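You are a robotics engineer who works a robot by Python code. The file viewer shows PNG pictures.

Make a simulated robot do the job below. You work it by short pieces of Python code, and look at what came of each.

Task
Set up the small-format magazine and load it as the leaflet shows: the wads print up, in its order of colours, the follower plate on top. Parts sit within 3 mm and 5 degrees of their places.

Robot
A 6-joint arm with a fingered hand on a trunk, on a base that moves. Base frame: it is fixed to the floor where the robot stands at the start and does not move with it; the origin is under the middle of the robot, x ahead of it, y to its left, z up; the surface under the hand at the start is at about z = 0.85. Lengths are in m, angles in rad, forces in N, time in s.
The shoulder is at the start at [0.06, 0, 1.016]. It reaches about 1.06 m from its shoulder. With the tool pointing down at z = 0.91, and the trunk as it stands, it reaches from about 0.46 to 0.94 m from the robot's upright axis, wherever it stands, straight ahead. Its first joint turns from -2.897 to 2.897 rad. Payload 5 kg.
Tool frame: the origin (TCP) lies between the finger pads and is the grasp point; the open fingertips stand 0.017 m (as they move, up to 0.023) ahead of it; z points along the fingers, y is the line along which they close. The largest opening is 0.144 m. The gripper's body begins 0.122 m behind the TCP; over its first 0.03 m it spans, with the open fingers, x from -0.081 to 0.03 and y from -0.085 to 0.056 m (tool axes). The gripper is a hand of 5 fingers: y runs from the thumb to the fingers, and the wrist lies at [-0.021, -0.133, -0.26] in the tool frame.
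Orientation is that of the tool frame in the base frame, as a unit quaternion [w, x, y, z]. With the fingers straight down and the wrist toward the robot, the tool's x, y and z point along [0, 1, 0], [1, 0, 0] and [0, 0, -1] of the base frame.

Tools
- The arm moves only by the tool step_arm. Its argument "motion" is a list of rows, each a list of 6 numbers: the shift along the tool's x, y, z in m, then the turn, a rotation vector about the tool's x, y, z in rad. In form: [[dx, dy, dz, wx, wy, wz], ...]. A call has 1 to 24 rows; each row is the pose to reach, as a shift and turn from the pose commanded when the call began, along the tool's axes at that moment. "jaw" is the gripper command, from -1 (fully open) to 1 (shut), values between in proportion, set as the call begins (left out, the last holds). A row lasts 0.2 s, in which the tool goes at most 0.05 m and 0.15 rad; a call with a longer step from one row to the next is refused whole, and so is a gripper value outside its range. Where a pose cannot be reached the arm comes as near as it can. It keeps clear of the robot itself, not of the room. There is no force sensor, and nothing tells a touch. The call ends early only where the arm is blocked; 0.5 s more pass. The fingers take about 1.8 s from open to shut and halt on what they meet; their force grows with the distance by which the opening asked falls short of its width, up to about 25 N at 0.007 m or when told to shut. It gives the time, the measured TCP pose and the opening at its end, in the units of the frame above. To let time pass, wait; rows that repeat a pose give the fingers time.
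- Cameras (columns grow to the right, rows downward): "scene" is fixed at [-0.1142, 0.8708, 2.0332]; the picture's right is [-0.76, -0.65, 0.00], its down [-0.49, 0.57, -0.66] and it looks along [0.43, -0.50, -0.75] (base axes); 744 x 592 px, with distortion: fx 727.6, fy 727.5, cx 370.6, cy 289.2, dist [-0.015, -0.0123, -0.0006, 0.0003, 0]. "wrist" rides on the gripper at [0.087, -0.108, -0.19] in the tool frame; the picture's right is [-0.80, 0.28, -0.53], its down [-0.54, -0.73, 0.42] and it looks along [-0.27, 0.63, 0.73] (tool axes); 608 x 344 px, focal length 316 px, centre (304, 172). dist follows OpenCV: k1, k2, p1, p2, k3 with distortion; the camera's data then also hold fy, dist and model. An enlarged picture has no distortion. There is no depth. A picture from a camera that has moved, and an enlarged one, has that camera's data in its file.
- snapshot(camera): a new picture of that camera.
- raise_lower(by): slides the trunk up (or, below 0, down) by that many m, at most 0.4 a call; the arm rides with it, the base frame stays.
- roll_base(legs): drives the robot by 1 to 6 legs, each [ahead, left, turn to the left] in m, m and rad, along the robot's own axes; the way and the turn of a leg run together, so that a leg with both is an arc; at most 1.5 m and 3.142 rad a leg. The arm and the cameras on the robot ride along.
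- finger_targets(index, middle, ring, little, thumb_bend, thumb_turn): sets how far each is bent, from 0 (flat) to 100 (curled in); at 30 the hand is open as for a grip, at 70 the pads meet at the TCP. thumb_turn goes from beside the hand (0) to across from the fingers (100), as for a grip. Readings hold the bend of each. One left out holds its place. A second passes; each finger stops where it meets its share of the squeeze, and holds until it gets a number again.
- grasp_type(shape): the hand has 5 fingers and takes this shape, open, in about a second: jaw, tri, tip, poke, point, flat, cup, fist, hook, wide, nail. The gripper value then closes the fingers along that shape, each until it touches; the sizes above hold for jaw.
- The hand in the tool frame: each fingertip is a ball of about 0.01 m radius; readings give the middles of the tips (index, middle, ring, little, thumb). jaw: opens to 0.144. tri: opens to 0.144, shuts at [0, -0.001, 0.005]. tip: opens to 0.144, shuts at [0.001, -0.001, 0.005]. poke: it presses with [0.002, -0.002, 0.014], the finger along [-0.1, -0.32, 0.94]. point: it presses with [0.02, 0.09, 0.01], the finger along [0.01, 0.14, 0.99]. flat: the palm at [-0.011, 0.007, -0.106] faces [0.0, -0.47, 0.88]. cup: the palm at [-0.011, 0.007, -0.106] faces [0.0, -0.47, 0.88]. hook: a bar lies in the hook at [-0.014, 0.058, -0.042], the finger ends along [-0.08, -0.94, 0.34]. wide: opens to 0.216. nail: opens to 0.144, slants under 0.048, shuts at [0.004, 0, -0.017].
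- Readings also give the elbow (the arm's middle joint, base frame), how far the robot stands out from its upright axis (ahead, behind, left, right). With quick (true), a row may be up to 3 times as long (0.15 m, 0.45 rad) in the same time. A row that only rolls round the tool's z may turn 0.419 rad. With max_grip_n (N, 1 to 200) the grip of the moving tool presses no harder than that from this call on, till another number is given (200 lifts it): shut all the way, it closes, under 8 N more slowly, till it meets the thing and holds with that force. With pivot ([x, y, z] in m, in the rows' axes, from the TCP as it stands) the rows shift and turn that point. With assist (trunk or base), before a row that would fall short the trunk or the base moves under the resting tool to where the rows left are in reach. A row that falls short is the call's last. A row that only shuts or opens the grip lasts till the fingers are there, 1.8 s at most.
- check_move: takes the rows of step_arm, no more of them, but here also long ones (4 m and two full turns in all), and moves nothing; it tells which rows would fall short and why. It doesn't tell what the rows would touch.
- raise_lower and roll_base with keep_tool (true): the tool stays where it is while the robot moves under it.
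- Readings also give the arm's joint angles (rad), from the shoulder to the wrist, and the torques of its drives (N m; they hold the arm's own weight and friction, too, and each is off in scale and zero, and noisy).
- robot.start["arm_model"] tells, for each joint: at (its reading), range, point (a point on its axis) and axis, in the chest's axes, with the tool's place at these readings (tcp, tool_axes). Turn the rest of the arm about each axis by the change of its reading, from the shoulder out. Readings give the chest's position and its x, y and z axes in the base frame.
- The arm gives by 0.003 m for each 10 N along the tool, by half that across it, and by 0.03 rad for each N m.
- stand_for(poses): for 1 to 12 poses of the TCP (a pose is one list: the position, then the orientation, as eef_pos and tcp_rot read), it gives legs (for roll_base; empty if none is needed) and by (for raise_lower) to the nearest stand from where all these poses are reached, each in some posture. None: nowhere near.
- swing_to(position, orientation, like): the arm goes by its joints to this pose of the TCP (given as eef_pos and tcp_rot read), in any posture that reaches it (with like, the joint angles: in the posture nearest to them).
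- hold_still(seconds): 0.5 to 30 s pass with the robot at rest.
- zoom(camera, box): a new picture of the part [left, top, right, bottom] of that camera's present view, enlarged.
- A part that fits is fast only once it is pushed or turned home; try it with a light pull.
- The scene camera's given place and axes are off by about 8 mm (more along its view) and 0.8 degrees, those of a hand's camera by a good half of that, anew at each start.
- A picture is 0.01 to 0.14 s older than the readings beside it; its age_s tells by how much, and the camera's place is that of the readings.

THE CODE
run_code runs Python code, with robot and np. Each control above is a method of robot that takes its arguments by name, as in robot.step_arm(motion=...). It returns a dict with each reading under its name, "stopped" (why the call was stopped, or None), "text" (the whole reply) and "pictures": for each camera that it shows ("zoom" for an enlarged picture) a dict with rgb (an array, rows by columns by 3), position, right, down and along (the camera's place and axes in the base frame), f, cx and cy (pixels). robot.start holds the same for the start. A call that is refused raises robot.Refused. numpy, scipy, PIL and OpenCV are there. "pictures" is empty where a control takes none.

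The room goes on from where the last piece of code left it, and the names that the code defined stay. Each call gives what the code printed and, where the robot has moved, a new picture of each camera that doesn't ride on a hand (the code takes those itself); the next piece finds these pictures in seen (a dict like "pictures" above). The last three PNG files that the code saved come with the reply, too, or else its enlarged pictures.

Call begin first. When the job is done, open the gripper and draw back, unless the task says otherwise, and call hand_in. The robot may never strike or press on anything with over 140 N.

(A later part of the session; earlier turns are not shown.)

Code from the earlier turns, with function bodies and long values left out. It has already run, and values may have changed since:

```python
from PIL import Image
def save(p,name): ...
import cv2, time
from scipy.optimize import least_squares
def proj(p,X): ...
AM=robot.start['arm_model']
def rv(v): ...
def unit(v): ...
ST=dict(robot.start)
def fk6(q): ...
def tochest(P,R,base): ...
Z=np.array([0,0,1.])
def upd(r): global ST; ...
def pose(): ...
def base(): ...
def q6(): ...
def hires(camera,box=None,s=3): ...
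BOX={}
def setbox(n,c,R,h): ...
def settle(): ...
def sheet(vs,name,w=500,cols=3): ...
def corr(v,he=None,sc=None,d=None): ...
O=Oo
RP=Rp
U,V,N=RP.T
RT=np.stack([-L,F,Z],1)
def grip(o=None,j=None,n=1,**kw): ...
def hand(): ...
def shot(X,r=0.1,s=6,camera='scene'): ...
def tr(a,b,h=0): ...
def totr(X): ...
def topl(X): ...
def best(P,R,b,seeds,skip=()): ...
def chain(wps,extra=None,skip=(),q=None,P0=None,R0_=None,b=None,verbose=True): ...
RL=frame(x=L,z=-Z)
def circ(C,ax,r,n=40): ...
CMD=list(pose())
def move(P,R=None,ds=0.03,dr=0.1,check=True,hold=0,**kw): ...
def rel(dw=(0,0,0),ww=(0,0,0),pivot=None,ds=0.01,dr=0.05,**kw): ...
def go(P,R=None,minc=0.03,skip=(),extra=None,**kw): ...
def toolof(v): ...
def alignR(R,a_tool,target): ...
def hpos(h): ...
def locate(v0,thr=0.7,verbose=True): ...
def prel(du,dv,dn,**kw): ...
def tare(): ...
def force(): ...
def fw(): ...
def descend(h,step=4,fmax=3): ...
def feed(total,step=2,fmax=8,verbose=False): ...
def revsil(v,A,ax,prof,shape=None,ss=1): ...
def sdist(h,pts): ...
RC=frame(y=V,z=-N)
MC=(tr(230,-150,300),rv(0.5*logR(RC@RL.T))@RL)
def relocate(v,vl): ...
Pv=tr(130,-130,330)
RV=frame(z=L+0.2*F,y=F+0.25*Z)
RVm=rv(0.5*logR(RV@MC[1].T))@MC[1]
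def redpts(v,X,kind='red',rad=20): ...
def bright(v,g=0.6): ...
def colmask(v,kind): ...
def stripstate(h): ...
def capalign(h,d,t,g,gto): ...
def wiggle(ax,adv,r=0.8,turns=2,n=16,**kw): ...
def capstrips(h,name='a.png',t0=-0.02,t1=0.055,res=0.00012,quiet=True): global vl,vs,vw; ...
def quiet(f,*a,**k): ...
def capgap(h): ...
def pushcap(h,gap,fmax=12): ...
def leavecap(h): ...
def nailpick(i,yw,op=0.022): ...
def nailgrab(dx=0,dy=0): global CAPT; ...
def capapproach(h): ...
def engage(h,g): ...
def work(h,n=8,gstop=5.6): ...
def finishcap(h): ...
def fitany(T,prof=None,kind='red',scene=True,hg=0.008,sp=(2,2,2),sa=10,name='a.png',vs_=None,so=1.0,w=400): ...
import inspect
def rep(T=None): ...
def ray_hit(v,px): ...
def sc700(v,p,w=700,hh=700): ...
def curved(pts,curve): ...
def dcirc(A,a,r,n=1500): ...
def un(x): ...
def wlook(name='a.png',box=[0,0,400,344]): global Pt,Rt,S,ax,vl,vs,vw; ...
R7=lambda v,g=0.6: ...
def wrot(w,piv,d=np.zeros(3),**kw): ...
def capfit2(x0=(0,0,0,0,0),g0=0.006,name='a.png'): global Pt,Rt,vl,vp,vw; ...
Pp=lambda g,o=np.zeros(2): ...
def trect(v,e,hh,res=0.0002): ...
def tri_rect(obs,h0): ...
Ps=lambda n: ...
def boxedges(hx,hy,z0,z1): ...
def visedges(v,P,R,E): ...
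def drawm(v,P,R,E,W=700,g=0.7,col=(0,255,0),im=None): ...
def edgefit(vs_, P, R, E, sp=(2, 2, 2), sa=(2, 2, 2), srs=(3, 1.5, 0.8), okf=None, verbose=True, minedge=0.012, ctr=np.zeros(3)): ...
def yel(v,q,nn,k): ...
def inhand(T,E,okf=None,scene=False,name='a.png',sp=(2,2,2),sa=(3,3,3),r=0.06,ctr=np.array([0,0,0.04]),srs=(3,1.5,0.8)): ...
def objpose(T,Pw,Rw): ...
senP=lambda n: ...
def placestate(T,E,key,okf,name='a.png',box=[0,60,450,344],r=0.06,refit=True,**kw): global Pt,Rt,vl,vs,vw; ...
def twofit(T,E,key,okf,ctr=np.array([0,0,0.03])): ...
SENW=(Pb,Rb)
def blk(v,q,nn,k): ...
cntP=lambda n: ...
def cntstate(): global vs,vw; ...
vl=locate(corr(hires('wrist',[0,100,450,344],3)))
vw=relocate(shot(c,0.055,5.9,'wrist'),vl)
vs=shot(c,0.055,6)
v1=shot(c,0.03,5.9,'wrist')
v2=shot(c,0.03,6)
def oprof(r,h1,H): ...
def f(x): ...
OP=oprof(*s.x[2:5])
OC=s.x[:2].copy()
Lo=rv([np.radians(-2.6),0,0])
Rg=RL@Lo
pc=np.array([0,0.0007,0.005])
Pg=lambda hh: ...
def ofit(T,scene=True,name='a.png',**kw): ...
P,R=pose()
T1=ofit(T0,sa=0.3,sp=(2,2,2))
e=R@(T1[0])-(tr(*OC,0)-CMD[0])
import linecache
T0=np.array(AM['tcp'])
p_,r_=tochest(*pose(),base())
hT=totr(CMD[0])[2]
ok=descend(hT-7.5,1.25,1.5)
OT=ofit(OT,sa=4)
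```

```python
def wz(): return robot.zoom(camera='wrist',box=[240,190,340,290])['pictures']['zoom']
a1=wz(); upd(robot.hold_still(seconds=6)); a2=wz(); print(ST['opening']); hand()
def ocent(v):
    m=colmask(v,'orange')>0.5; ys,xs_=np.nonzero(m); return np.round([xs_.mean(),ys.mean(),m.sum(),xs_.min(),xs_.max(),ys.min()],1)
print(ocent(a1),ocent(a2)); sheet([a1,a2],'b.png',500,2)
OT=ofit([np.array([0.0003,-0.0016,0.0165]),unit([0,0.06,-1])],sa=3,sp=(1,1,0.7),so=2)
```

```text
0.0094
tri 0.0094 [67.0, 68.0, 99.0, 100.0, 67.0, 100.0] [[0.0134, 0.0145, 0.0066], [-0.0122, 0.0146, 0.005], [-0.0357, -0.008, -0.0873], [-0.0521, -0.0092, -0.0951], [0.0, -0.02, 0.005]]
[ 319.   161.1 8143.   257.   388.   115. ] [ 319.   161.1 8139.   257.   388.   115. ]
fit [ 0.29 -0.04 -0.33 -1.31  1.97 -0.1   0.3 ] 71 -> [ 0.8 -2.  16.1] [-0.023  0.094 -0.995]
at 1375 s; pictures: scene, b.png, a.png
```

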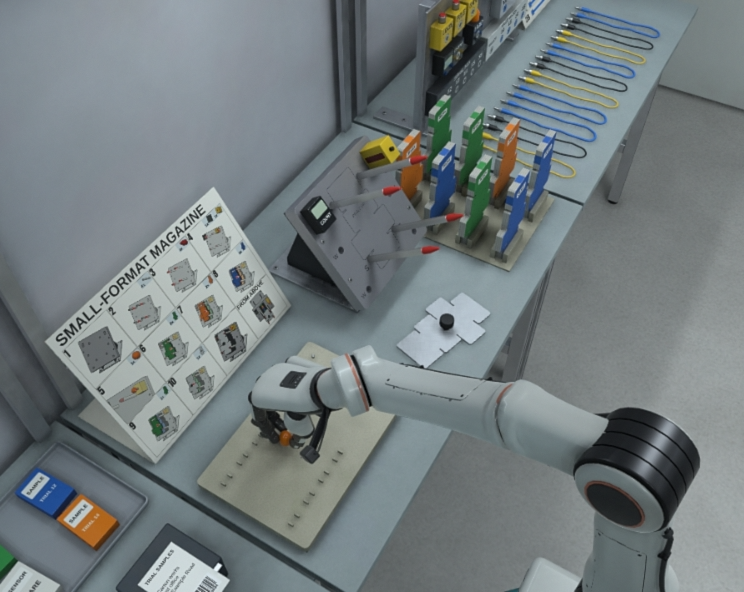

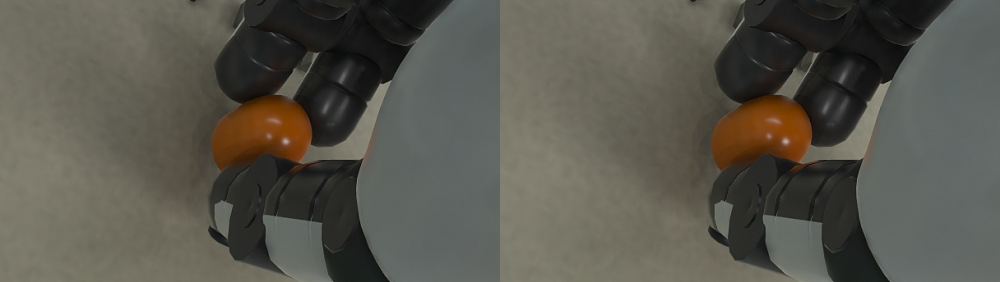

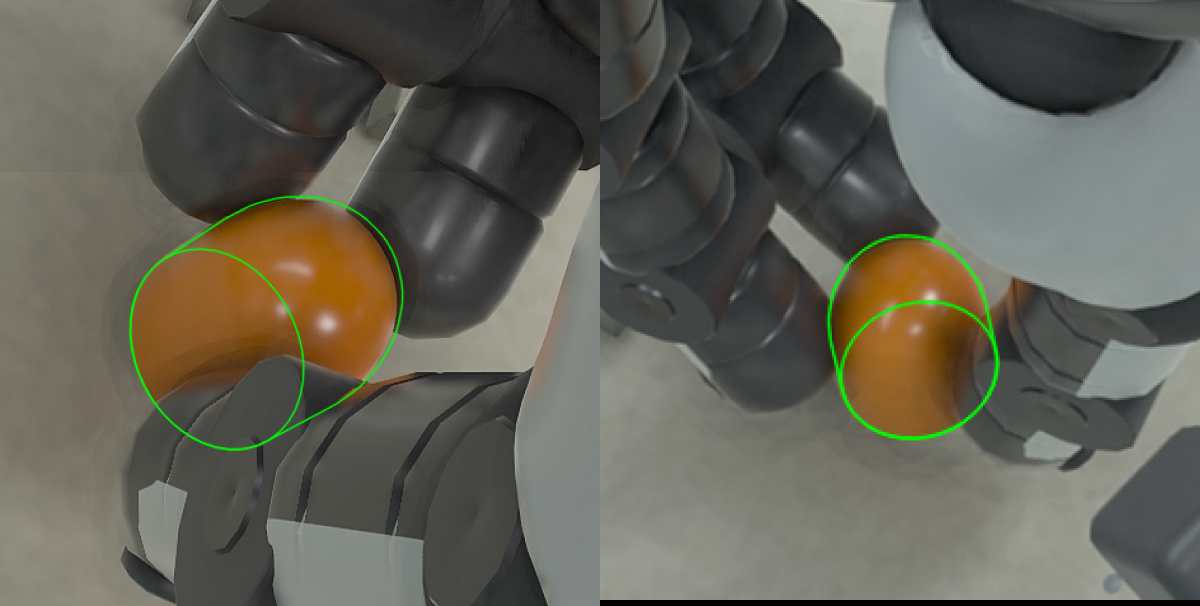

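```python
del BOX['ocap']
rel([0,0,0.07],ds=0.02); go(tr(80,0,200),RL); print(ocent(wz())); go(*MC); print(ocent(wz())); go(tr(200,-130,330),RVm); go(Pv,RV); settle(); print(ocent(wz()))
OT=ofit(OT,sa=4,sp=(1,1,1),so=1.5)
P,R=pose(); vmo=shot(P+R@(OT[0]+0.008*OT[1]),0.02,6); sheet([vmo],'b.png',700,1)
```

```text
[ 319.9  160.  8099.   258.   389.   112. ]
[ 319.2  158.  7985.   257.   380.    83. ]
[ 316.4  157.4 7975.   256.   378.    98. ]
fit [ 1.27  1.12  0.41 -3.22 -2.54 -2.53  3.2 ] 93 -> [ 2.7 -0.4 16.5] [-0.079  0.05  -0.996]
at 1386 s; pictures: scene, a.png, b.png
```

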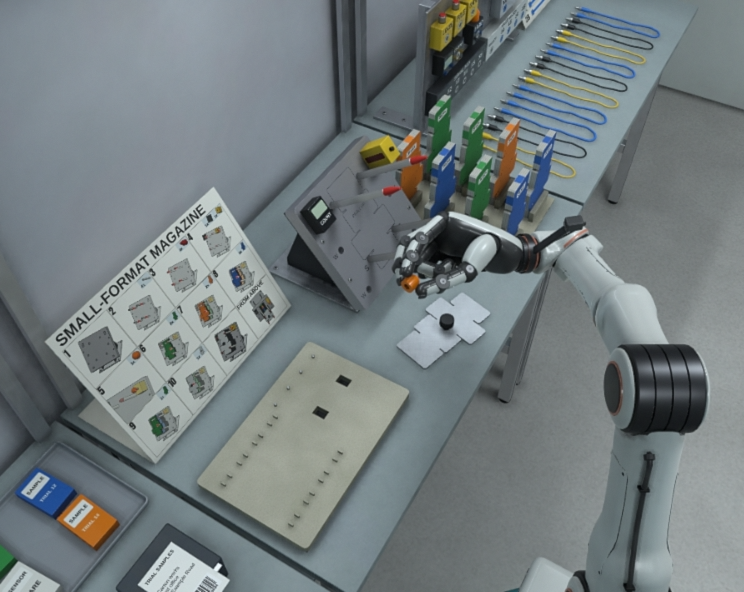

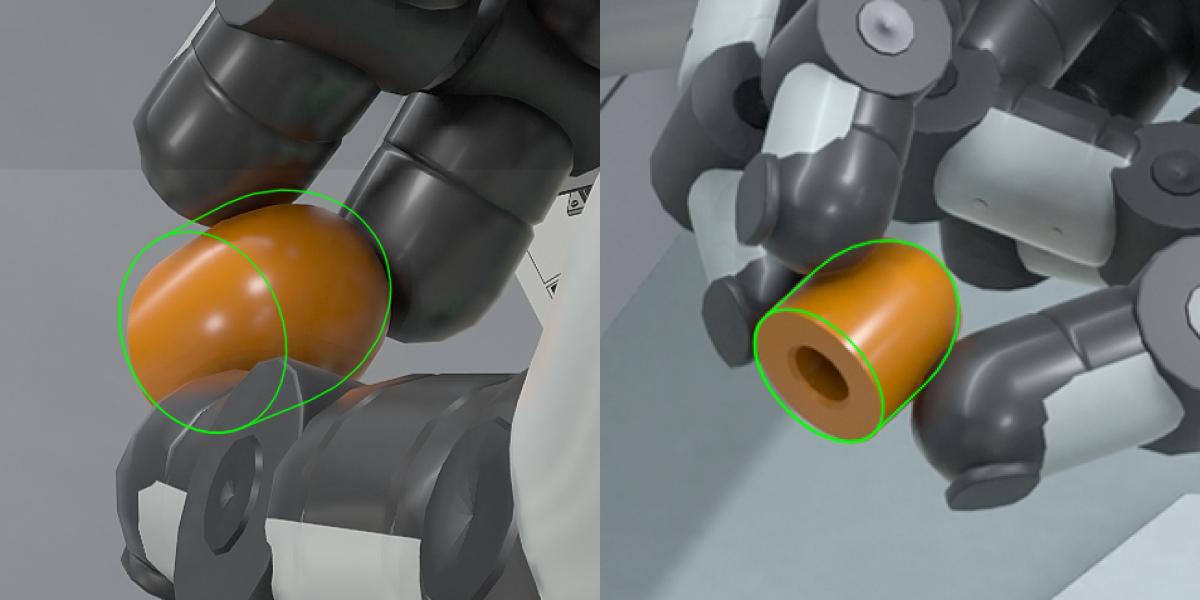

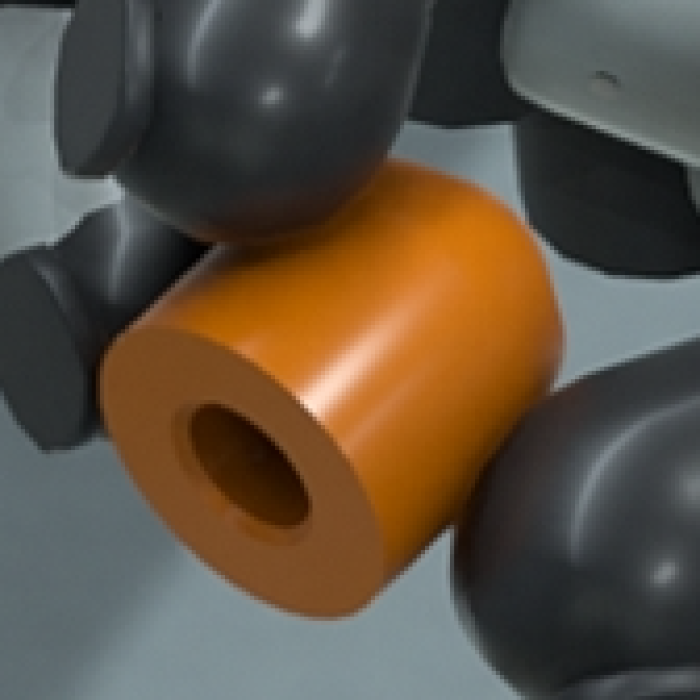

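```python
_redpts=redpts
def redpts(v,X,kind='red',rad=20):
    if kind!='orange': return _redpts(v,X,kind,rad)
    im=cv2.GaussianBlur(v['rgb'].astype(np.float32),(0,0),0.8); r,g,b=im[...,0],im[...,1],im[...,2]
    k=v['f']/np.linalg.norm(X-v['position'])/1000
    m=(((r-b)>0.38*(r+12))&(r>1.25*g)&((r-b)>32)).astype(np.uint8); ks=int(1.5*k)|1
    m=cv2.morphologyEx(m,cv2.MORPH_OPEN,cv2.getStructuringElement(cv2.MORPH_ELLIPSE,(ks,ks)))
    cs=cv2.findContours(m,cv2.RETR_EXTERNAL,cv2.CHAIN_APPROX_NONE)[0]; c_=max(cs,key=cv2.contourArea); p=c_[:,0].astype(np.float32)
    hull=cv2.convexHull(p); keep=np.array([cv2.pointPolygonTest(hull,tuple(map(float,q_)),True)<0.25*k for q_ in p]); p=p[keep]
    return p[::max(1,len(p)//120)],k
P,R=pose(); c=P+R@(OT[0]+0.012*OT[1]); vA=shot(c,0.025,5.9,'wrist'); Pt,Rt=toolof(vA)
rim=sc700(vmo,[(101,380),(115,340),(170,322),(240,352),(300,405),(350,470),(381,540),(380,595),(335,619),(260,598),(190,548),(130,475),(106,420)])
def oprof(r,h1,H,p=2.0):
    t=np.linspace(0,np.pi/2*0.98,9); return [(0,r)]+[(h1+(H-h1)*np.sin(a),r*np.cos(a)) for a in t]
Dt=[redpts(v,tr(*OC,12),'orange') for v in (v1,v2)]; Dh=[redpts(v,c,'orange') for v in (vA,vmo)]
def rob(d,c=0.2): cc_=np.where(d>0,c,3*c); return d/np.sqrt(1+d*d/cc_**2)/0.2
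def un(x): return np.array([0.0008,-0.002,0.0162])+x[:3]/1000,unit(np.array([x[3]/57.3,0.07+x[4]/57.3,-1]))
def f(x,c=0.2):
    p,a=un(x); pr=oprof(*x[7:10]); r=[]
    for i,(v,(pts,k)) in enumerate(zip((vA,vmo),Dh)):
        A=Pt+Rt@p+i*(x[5]*v['right']+x[6]*v['down'])/1000
        r.append(rob((sdist(revsil(v,A,Rt@a,pr),pts)-0.5)/k,c))
        if i: r.append(curved(rim,proj(v,dcirc(A,Rt@a,x[7]/1000)))/k/0.06)
    for i,(v,(pts,k)) in enumerate(zip((v1,v2),Dt)):
        A=tr(*OC,0)+(x[10+2*i]*v['right']+x[11+2*i]*v['down'])/1000; r.append(rob((sdist(revsil(v,A,Z,pr),pts)-0.5)/k,c))
    return np.r_[np.concatenate(r),x[:3]/1.0,x[3:5]/4,x[5:7]/1.0]
x=np.r_[np.zeros(7),10.8,13,25.5,1.5,0.6,0,0]
for c_ in (1.5,0.5,0.2): x=least_squares(f,x,args=(c_,),jac=lambda x,c:np.array([(f(x+d,c)-f(x-d,c))/0.06 for d in np.eye(14)*0.03]).T,max_nfev=30).x
print(np.round(x,2)); OP=oprof(*x[7:10]); OT=list(un(x)); print(OT); ims=[]
for i,(v,(pts,k)) in enumerate(zip((vA,vmo),Dh)):
    A=Pt+Rt@OT[0]+i*(x[5]*v['right']+x[6]*v['down'])/1000; im=bright(v,0.8)['rgb']; kk=700/im.shape[1]; im=cv2.resize(im,None,fx=kk,fy=kk,interpolation=cv2.INTER_CUBIC)
    for ln in (revsil(v,A,Rt@OT[1],OP),proj(v,circ(A,Rt@OT[1],OP[0][1]/1000)),proj(v,circ(A,Rt@OT[1],0.005))): cv2.polylines(im,[np.round(((ln+0.5)*kk-0.5)*16).astype(np.int32)],True,(0,255,0),1,cv2.LINE_AA,4)
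    for p_ in pts: cv2.circle(im,tuple(np.round((p_+0.5)*kk).astype(int)),1,(0,0,255),-1)
    ims.append(dict(rgb=im))
sheet(ims,'a.png',700,2)
```

```text
[-0.96  1.43  1.72  1.98 -2.46 -1.16  0.95 11.05 11.54 24.81  1.8   0.45 -0.11 -0.27]
[array([-0.0002, -0.0006,  0.0179]), array([ 0.0345,  0.027 , -0.999 ])]
at 1386 s; pictures: a.png
```

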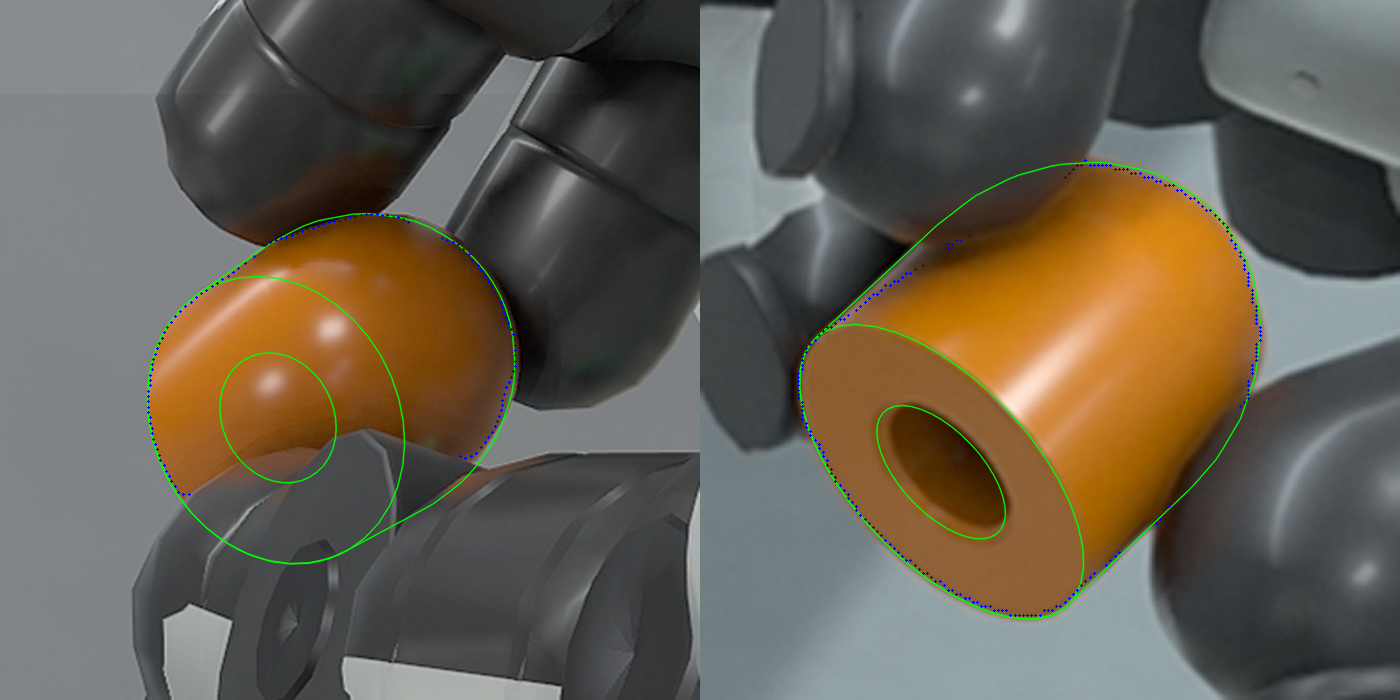

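```python
STUD=SENW[0]+SENW[1]@[0,0,0.0608]; print(topl(STUD))
def ocP(g): R=alignR(RC,OT[1],N); return STUD+g/1000*N-R@OT[0],R
go(tr(200,-130,330),RVm); go(*MC); chain([ocP(170),ocP(22),ocP(-3)],skip=('sensor',))
go(*ocP(170)); print(ocent(wz())); go(*ocP(50),minc=0.012); move(*ocP(21),ds=0.008); settle()
def ostate(name='a.png',sp=(0.6,0.6,0.6),sa=2):
    global vl,vw,vs,Pt,Rt,OT
    vl=locate(corr(hires('wrist',[0,60,450,344],3)),verbose=False); Pt,Rt=toolof(vl)
    c=Pt+Rt@(OT[0]+0.004*OT[1]); vw=relocate(shot(c,0.03,5.9,'wrist'),vl); vs=shot(c,0.035,6)
    OT=fitany(OT,prof=OP,kind='orange',hg=0.011,vs_=[vw,vs],sp=sp,sa=sa,so=0.3,name='x.png')
    A=Pt+Rt@OT[0]; d=RP.T@(A-STUD)*1000; t=np.degrees(RP.T@(Rt@OT[1]))[:2]; print('mouth',np.round(d,2),'tilt',np.round(t,1)); ims=[]
    for v in (vw,vs):
        im=bright(v,0.7)['rgb']; kk=700/im.shape[1]; im=cv2.resize(im,None,fx=kk,fy=kk,interpolation=cv2.INTER_CUBIC)
        for ln,col in ((revsil(v,A,Rt@OT[1],OP),(0,255,0)),(revsil(v,STUD,N,[(0,4.7),(8,4.7),(9,3.7)]),(0,255,255)),(revsil(v,STUD,N,OP[:1]),(255,0,255))): cv2.polylines(im,[np.round(((ln+0.5)*kk-0.5)*16).astype(np.int32)],True,col,1,cv2.LINE_AA,4)
        ims.append(dict(rgb=im))
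    sheet(ims,name,700,2); return d,t,A
d,t,A=ostate()
```

```text
[102.1726  71.6556  61.1959]
   [ 1.19  0.63  0.98  1.18  1.45 -2.  ] {'s': 0.11, 'j2': -0.1, 'c': (0.056, 'rod_ur')}
   [ 1.04  0.84  0.84  1.29  1.26 -2.04] {'s': 0.09, 'j2': 0.64, 'c': (0.028, 'rod_ur')}
   [ 1.01  0.89  0.79  1.31  1.23 -2.03] {'s': 0.083, 'j2': 0.84, 'c': (0.023, 'rod_ur')}
[ 313.2  158.8 8055.     0.   379.    97. ]
fit [-0.54  0.73  0.71 -2.76  3.67 -0.71  0.17] 192 -> [-0.2 -0.5 18.6] [-0.014  0.091 -0.996]
mouth [ 0.15  2.07 20.15] tilt [2.6 4. ]
at 1396 s; pictures: scene, x.png, a.png
```

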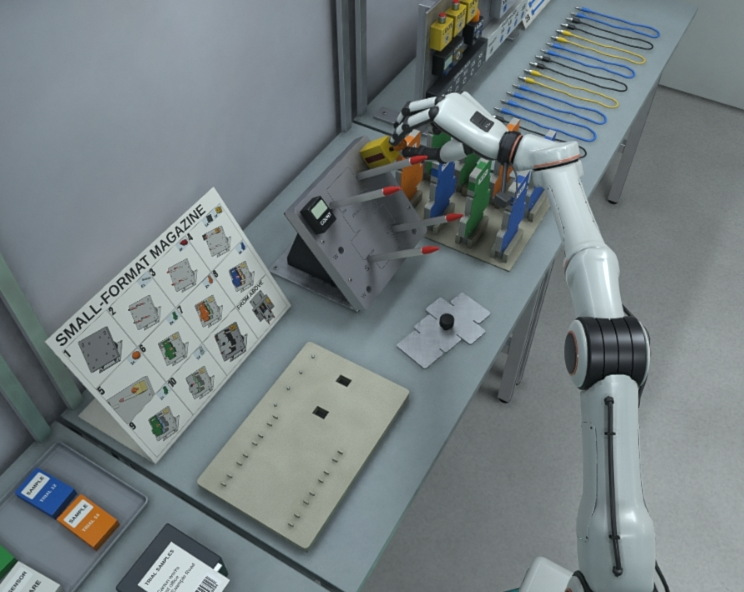

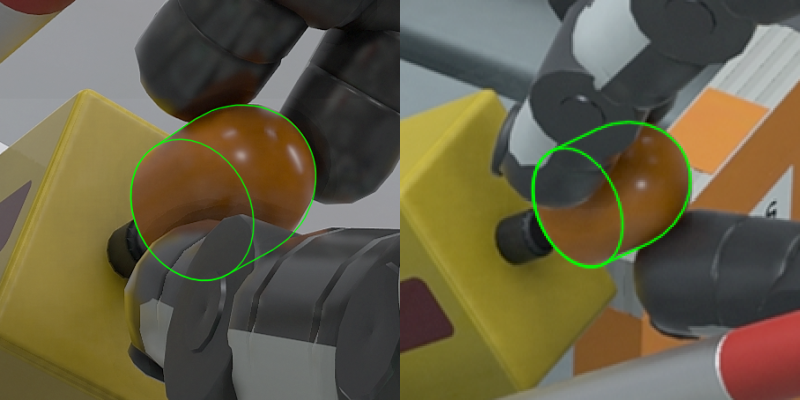

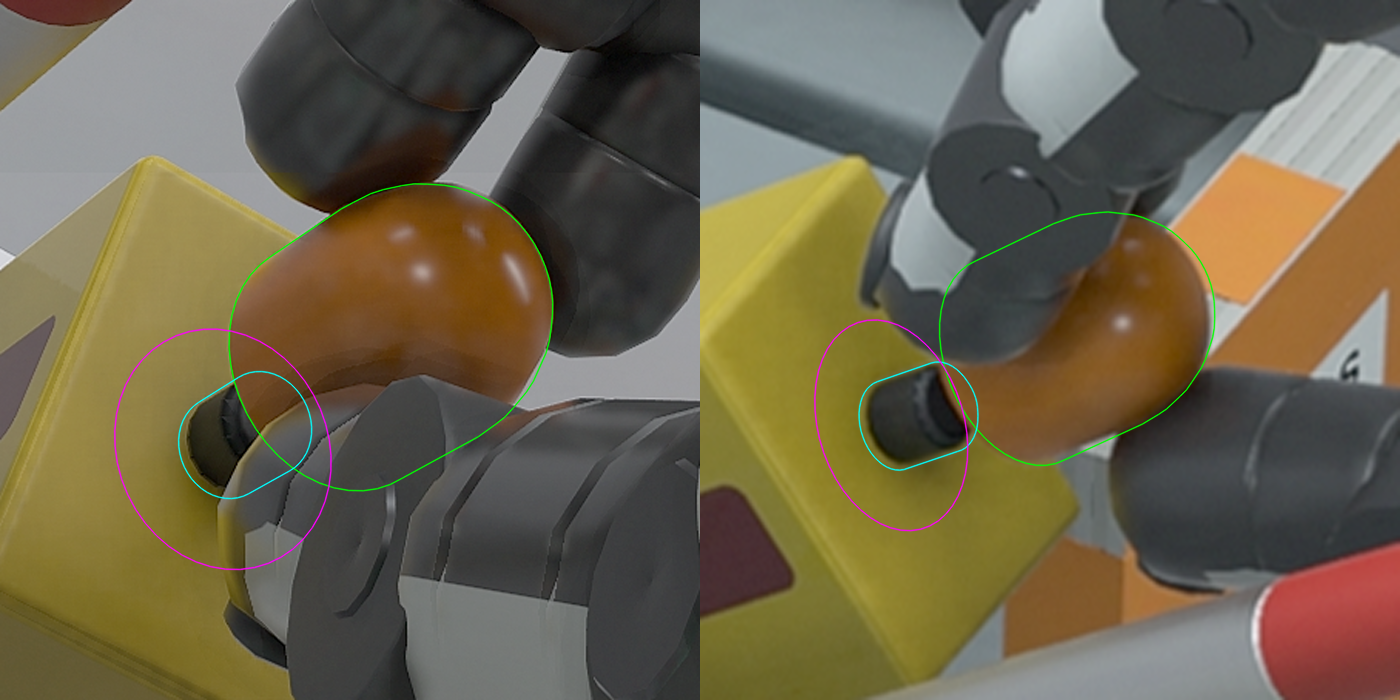

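```python
def sc_(v,p,W=700): p=np.array(p,float); return ((p+0.5)*v['rgb'].shape[1]/W-0.5).astype(np.float32)
def ofit2(man,T,sp=0.7,sa=2.0):
    c=Pt+Rt@(T[0]+0.012*T[1]); pw,kw_=redpts(vw,c,'orange'); ks=vs['f']/np.linalg.norm(c-vs['position'])/1000; ps=sc_(vs,man)
    un=lambda x:(T[0]+x[:3]/1000,unit(T[1]+np.r_[x[3:5],0]/57.3))
    def f(x,c):
        p,a=un(x); return np.r_[rob((sdist(revsil(vw,Pt+Rt@p,Rt@a,OP),pw)-0.5)/kw_,c)*0.5,sdist(revsil(vs,Pt+Rt@p,Rt@a,OP),ps)/ks/0.25,x[:3]/sp,x[3:5]/sa]
    x=np.zeros(5)
    for c_ in (1,0.2): s=least_squares(f,x,args=(c_,),jac=lambda x,c:np.array([(f(x+d,c)-f(x-d,c))/0.06 for d in np.eye(5)*0.03]).T,max_nfev=30); x=s.x
    p,a=un(x); d=RP.T@(Pt+Rt@p-STUD)*1000; t=np.degrees(RP.T@(Rt@a))[:2]; print(np.round(x,2),np.round(s.fun[-5-len(ps):-5],1),'mouth',np.round(d,2),'tilt',np.round(t,1),np.round(np.sqrt(np.diag(np.linalg.inv(s.jac.T@s.jac))),2)); return [p,a],d,t
OT0=[np.array([-0.0002,-0.0006,0.0179]),unit([0.0345,0.027,-0.999])]
OT,d,t=ofit2([(250,385),(268,418),(300,450),(340,463),(380,450),(410,433),(440,222),(480,248),(503,290),(508,335),(497,368)],OT0)
```

```text
[-0.16  0.27  1.04 -2.03  3.79] [ 1.   0.8  0.4 -0.  -0.4  0.8  2.2  2.2  2.2  0.2 -0.3] mouth [ 0.33  2.3  19.8 ] tilt [1.8 4.1] [0.1  0.15 0.14 0.66 0.79]
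at 1396 s; pictures: none, as the robot has not moved
```

```python
A=Pt+Rt@OT[0]; a=Rt@OT[1]; w=np.cross(a,N)*0.8
wrot(w,A+CMD[0]-Pt,d=RP@(np.array([0,0,11.5])-d)/1000,ds=0.004,dr=0.03); settle()
OTk=[OT[0].copy(),OT[1].copy()]
def oshow(name='a.png'):
    global vl,vw,vs,Pt,Rt
    vl=locate(corr(hires('wrist',[0,60,450,344],3)),verbose=False); Pt,Rt=toolof(vl)
    c=Pt+Rt@(OT[0]+0.006*OT[1]); vw=relocate(shot(c,0.028,5.9,'wrist'),vl); vs=shot(c,0.03,6)
    A=Pt+Rt@OT[0]; d=RP.T@(A-STUD)*1000; t=np.degrees(RP.T@(Rt@OT[1]))[:2]; print('mouth',np.round(d,2),'tilt',np.round(t,1)); ims=[]
    for v in (vw,vs):
        im=bright(v,0.7)['rgb']; kk=700/im.shape[1]; im=cv2.resize(im,None,fx=kk,fy=kk,interpolation=cv2.INTER_CUBIC)
        for ln,col in ((revsil(v,A,Rt@OT[1],OP),(0,255,0)),(revsil(v,STUD,N,[(0,4.2),(8,4.2),(9,3.3)]),(0,255,255)),(revsil(v,STUD,N,OP),(255,0,255))): cv2.polylines(im,[np.round(((ln+0.5)*kk-0.5)*16).astype(np.int32)],True,col,1,cv2.LINE_AA,4)
        ims.append(dict(rgb=im))
    sheet(ims,name,700,2); return d,t
d,t=oshow()
```

```text
mouth [-0.12 -0.56 11.66] tilt [0.7 0.7]
at 1398 s; pictures: scene, a.png
```

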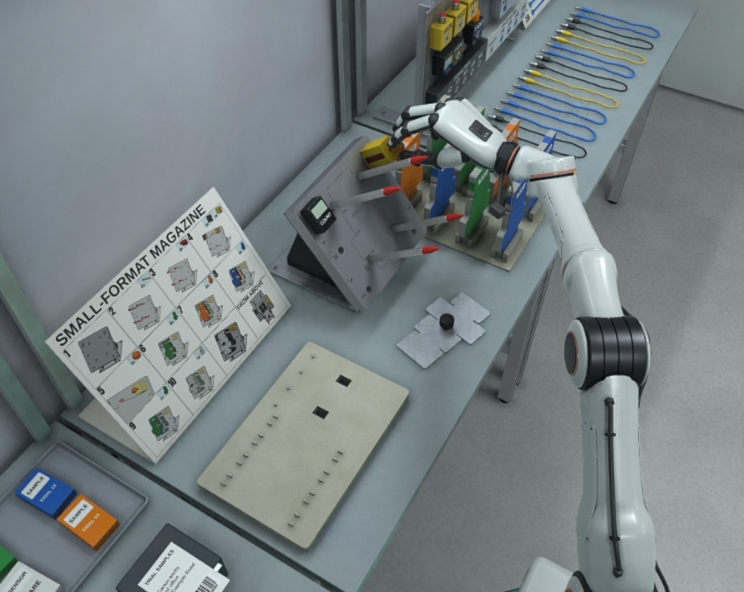

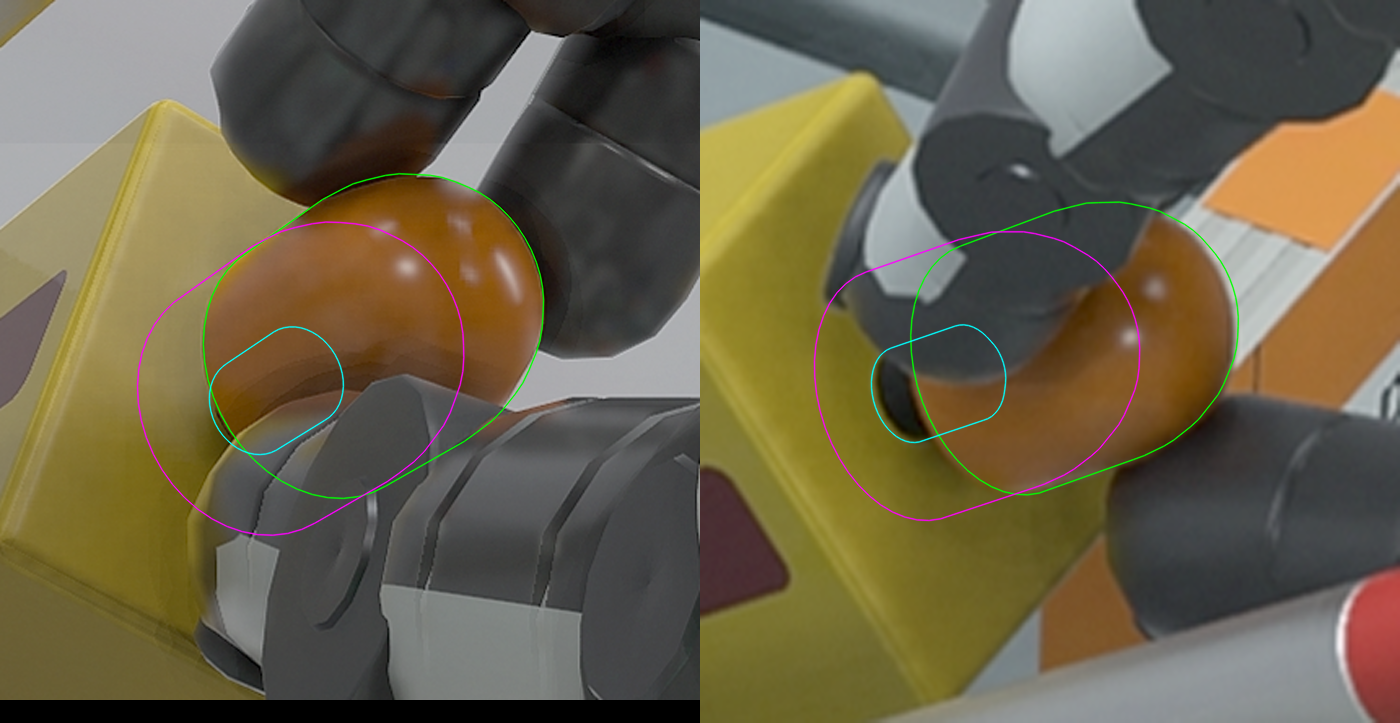

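```python
prel(0.1,0.5,0); settle(); tare(); feed(7,1.0,2.0); d,t=oshow(); print(ST['opening'])
```

```text
[(4.0, [0.5, 0.5, 0.3]), (5.0, [0.3, 0.5, -0.6]), (6.0, [0.6, 0.5, -0.1]), (7.0, [0.4, 0.4, -0.5])]
mouth [ 0.05 -0.6   4.51] tilt [0.7 0.7]
0.0087
at 1406 s; pictures: scene, a.png
```

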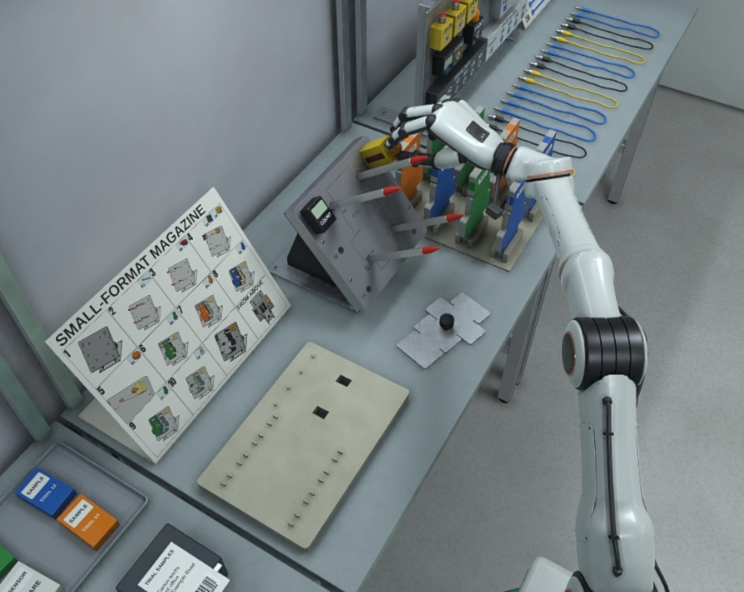

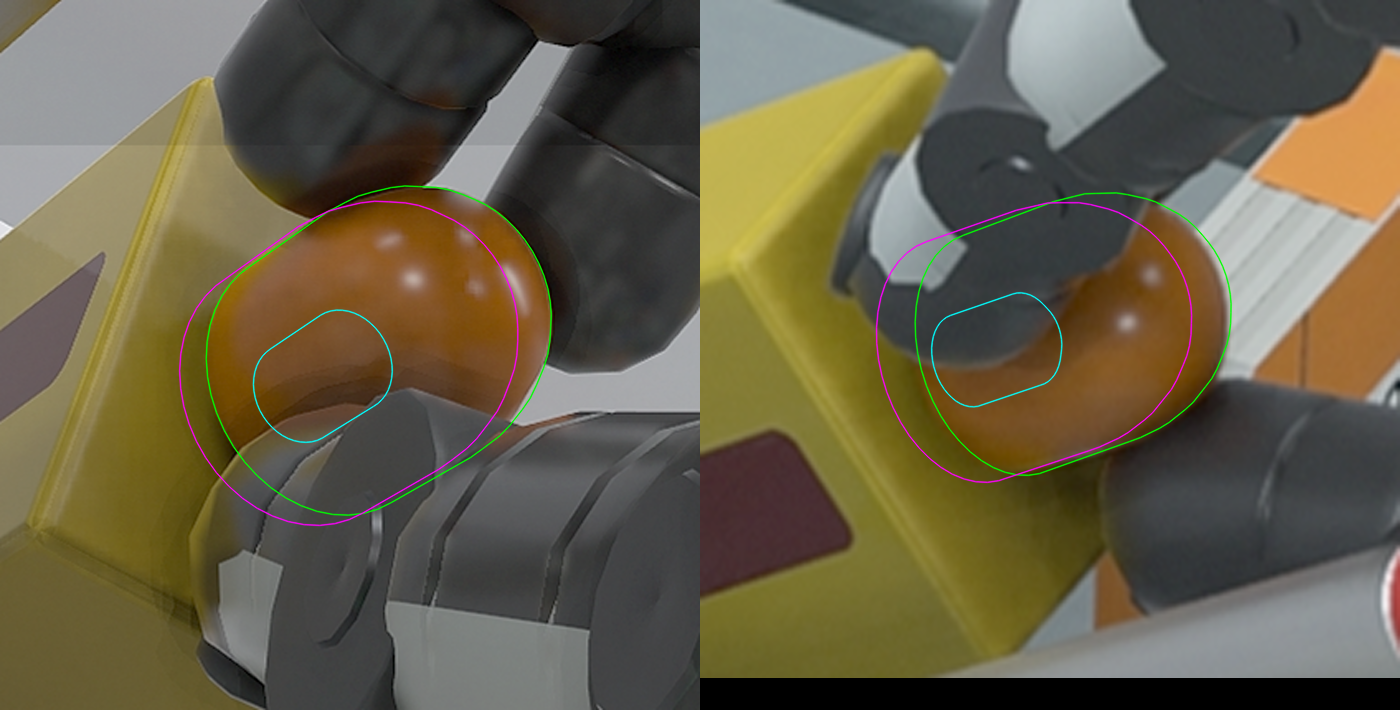

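```python
feed(2,1.0,2.0); grip(j=1,max_grip_n=8); settle(); print(force()); feed(8,1.0,8.0); d,t=oshow(); hand()
```

```text
[(1.0, [0.7, -0.0, 0.4]), (2.0, [-0.2, -0.3, 0.2])]
[ 0.6004 -0.2893  0.2619]
[(5.0, [1.7, -2.8, -3.3]), (6.0, [0.5, -1.6, -4.7]), (7.0, [2.1, 0.7, -7.7]), (8.0, [1.9, 0.4, -7.7])]
mouth [ 0.25 -0.73  0.86] tilt [0.6 0.7]
tri 0.0078 [66.0, 67.0, 100.0, 100.0, 67.0, 100.0] [[0.0134, 0.0151, 0.007], [-0.013, 0.0139, 0.0061], [-0.034, -0.0072, -0.0931], [-0.0524, -0.0072, -0.0999], [-0.0006, -0.0195, 0.0052]]
at 1417 s; pictures: scene, a.png
```

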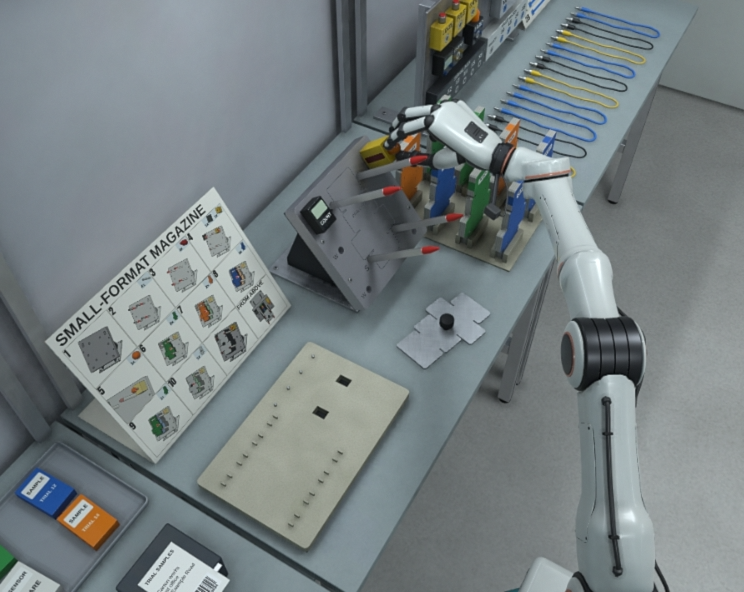

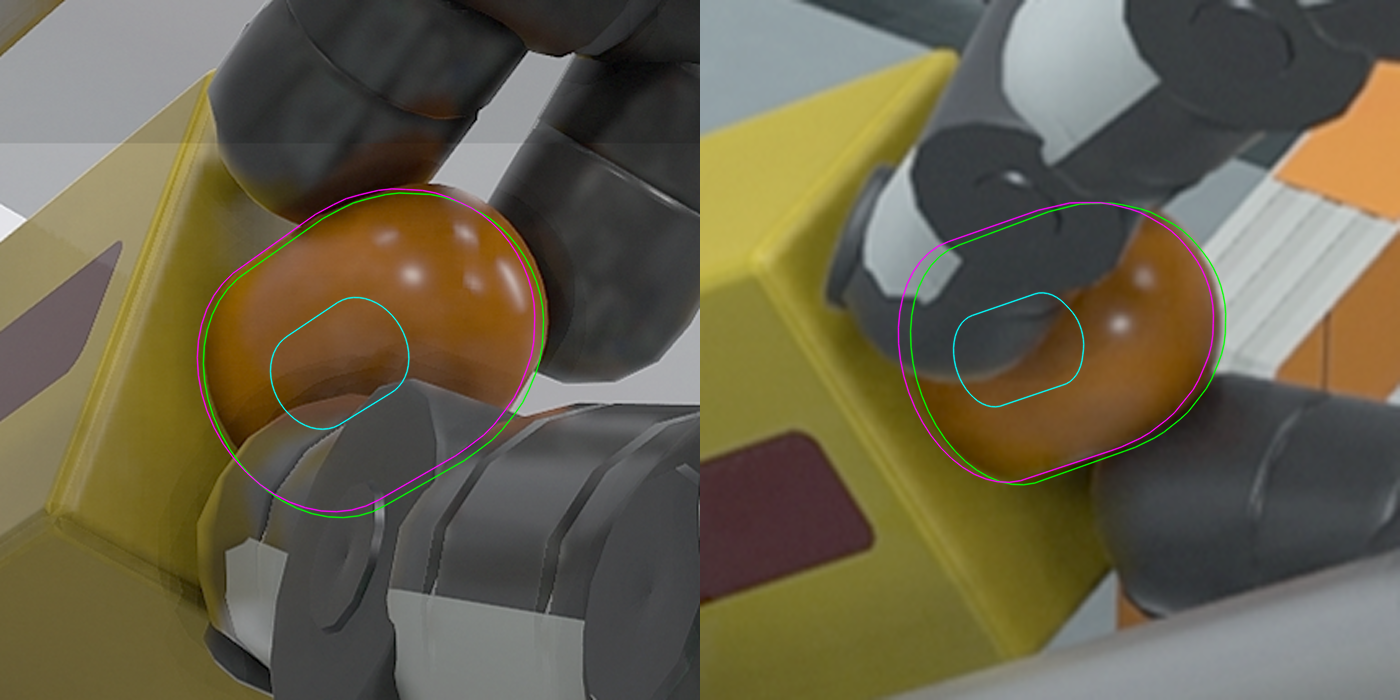

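```python
prel(0,0,5); settle(); print(force()); grip(0.022); grip(0.032,max_grip_n=25); settle(); prel(0,0,40); settle()
def ocheck(name):
    global vl,vw,vs
    vl=locate(corr(hires('wrist',[0,60,450,344],3)),verbose=False); c=STUD+0.01*N; vw=relocate(shot(c,0.03,5.9,'wrist'),vl); vs=shot(c,0.03,6); ims=[]
    for v in (vw,vs):
        im=bright(v,0.7)['rgb']; kk=600/im.shape[1]; im=cv2.resize(im,None,fx=kk,fy=kk,interpolation=cv2.INTER_CUBIC)
        cv2.polylines(im,[np.round(((revsil(v,STUD,N,OP)+0.5)*kk-0.5)*16).astype(np.int32)],True,(255,0,255),1,cv2.LINE_AA,4); ims.append(dict(rgb=im))
    sheet(ims,name,600,2)
ocheck('b.png')
grip(j=1,max_grip_n=12); settle(); hand(); T_=np.array(ST['fingertips'])[[0,1,4]]; c0=np.array([0,T_[:2,1].mean()*0.42+T_[2,1]*0.58,T_[:,2].mean()]); print(c0)
Pt,Rt=toolof(vl); e=(STUD+(0.0248+0.012)*N)-(Pt+Rt@c0); print(RP.T@e*1000); rel(e,ds=0.004); settle(); tare(); feed(16,1.5,12); prel(0,0,25); grip(0.04,max_grip_n=25); prel(0,0,10); settle(); ocheck('a.png')
```

```text
[ 2.2915 -1.7727 -2.1012]
tri 0.0 [70.0, 71.0, 99.0, 100.0, 70.0, 100.0] [[0.0121, 0.0053, 0.0052], [-0.0116, 0.0051, 0.0046], [-0.0351, -0.009, -0.0874], [-0.0511, -0.01, -0.0946], [-0.0007, -0.0064, 0.004]]
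[ 0.     -0.0015  0.0046]
[  0.6487   3.8367 -17.7079]
[(6.0, [0.2, 2.9, -7.0]), (7.5, [-0.6, 2.6, -8.4]), (9.0, [0.7, 4.5, -12.0]), (10.5, [0.8, 5.9, -13.6])] force stop
at 1442 s; pictures: scene, b.png, a.png
```

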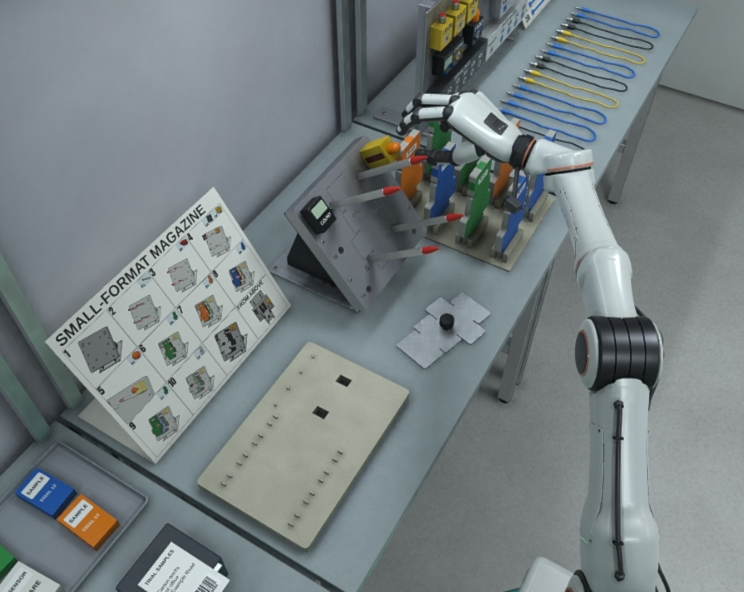

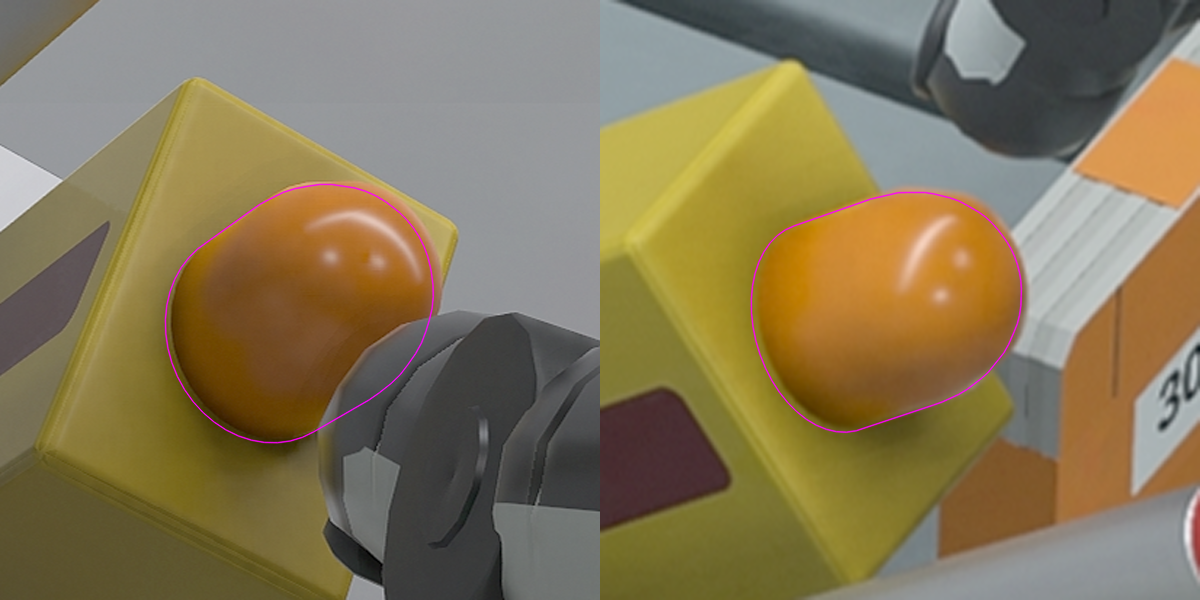

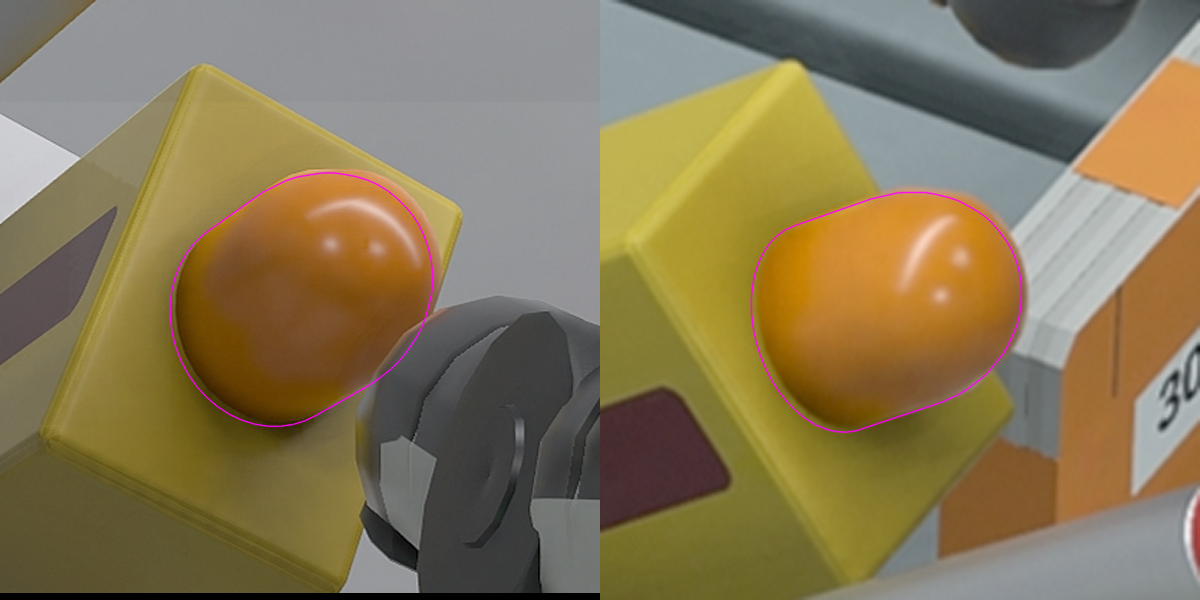

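```python
import re
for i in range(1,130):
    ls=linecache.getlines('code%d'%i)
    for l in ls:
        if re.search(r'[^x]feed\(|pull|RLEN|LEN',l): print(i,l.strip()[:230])
Image.fromarray(np.zeros((8,8,3),np.uint8)).save('a.png')
```

```text
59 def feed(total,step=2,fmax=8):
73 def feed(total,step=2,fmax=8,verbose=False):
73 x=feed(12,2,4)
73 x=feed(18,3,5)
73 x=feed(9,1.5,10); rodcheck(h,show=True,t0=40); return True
at 1442 s; pictures: a.png
```

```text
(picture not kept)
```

```python
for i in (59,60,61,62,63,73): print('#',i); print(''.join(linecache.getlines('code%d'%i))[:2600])
Image.fromarray(np.zeros((8,8,3),np.uint8)).save('a.png')
```

```text
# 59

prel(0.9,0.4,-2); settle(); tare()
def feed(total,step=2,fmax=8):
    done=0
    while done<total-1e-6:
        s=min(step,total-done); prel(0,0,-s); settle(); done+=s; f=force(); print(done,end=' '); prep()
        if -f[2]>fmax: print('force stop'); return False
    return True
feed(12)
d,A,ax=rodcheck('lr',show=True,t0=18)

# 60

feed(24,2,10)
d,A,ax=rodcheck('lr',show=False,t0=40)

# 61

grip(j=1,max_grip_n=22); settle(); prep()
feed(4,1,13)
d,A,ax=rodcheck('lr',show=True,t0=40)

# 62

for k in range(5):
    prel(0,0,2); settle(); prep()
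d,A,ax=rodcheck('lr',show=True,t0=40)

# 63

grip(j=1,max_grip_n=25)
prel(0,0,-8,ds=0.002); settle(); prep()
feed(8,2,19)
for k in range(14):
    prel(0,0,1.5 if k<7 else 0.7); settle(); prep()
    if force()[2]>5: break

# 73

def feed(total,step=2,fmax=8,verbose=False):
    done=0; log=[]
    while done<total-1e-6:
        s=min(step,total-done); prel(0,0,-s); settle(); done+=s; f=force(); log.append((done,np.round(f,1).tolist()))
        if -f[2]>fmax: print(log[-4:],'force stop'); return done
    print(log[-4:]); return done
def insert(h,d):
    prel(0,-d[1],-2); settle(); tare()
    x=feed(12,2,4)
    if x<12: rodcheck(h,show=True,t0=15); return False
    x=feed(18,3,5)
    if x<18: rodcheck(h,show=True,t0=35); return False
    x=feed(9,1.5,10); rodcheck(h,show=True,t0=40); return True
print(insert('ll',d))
at 1442 s; pictures: a.png
```

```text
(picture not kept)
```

```python
setbox('sensor',hpos('sen')+0.044*N,RP,[0.018,0.023,0.044])
go(*ocP(175),minc=0.012); go(*MC); go(tr(80,0,220),RL); settle()
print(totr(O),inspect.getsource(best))
vR=corr(hires('scene',[385,85,565,280],6)); save(vR,'a.png'); print(vR['rgb'].shape)
```

```text
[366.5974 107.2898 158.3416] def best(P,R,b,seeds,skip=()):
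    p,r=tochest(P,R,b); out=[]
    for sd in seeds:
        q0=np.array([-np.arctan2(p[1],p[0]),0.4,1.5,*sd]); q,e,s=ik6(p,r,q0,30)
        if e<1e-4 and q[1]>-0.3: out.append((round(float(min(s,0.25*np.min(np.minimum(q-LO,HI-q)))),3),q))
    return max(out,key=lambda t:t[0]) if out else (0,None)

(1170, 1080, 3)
at 1449 s; pictures: scene, a.png
```

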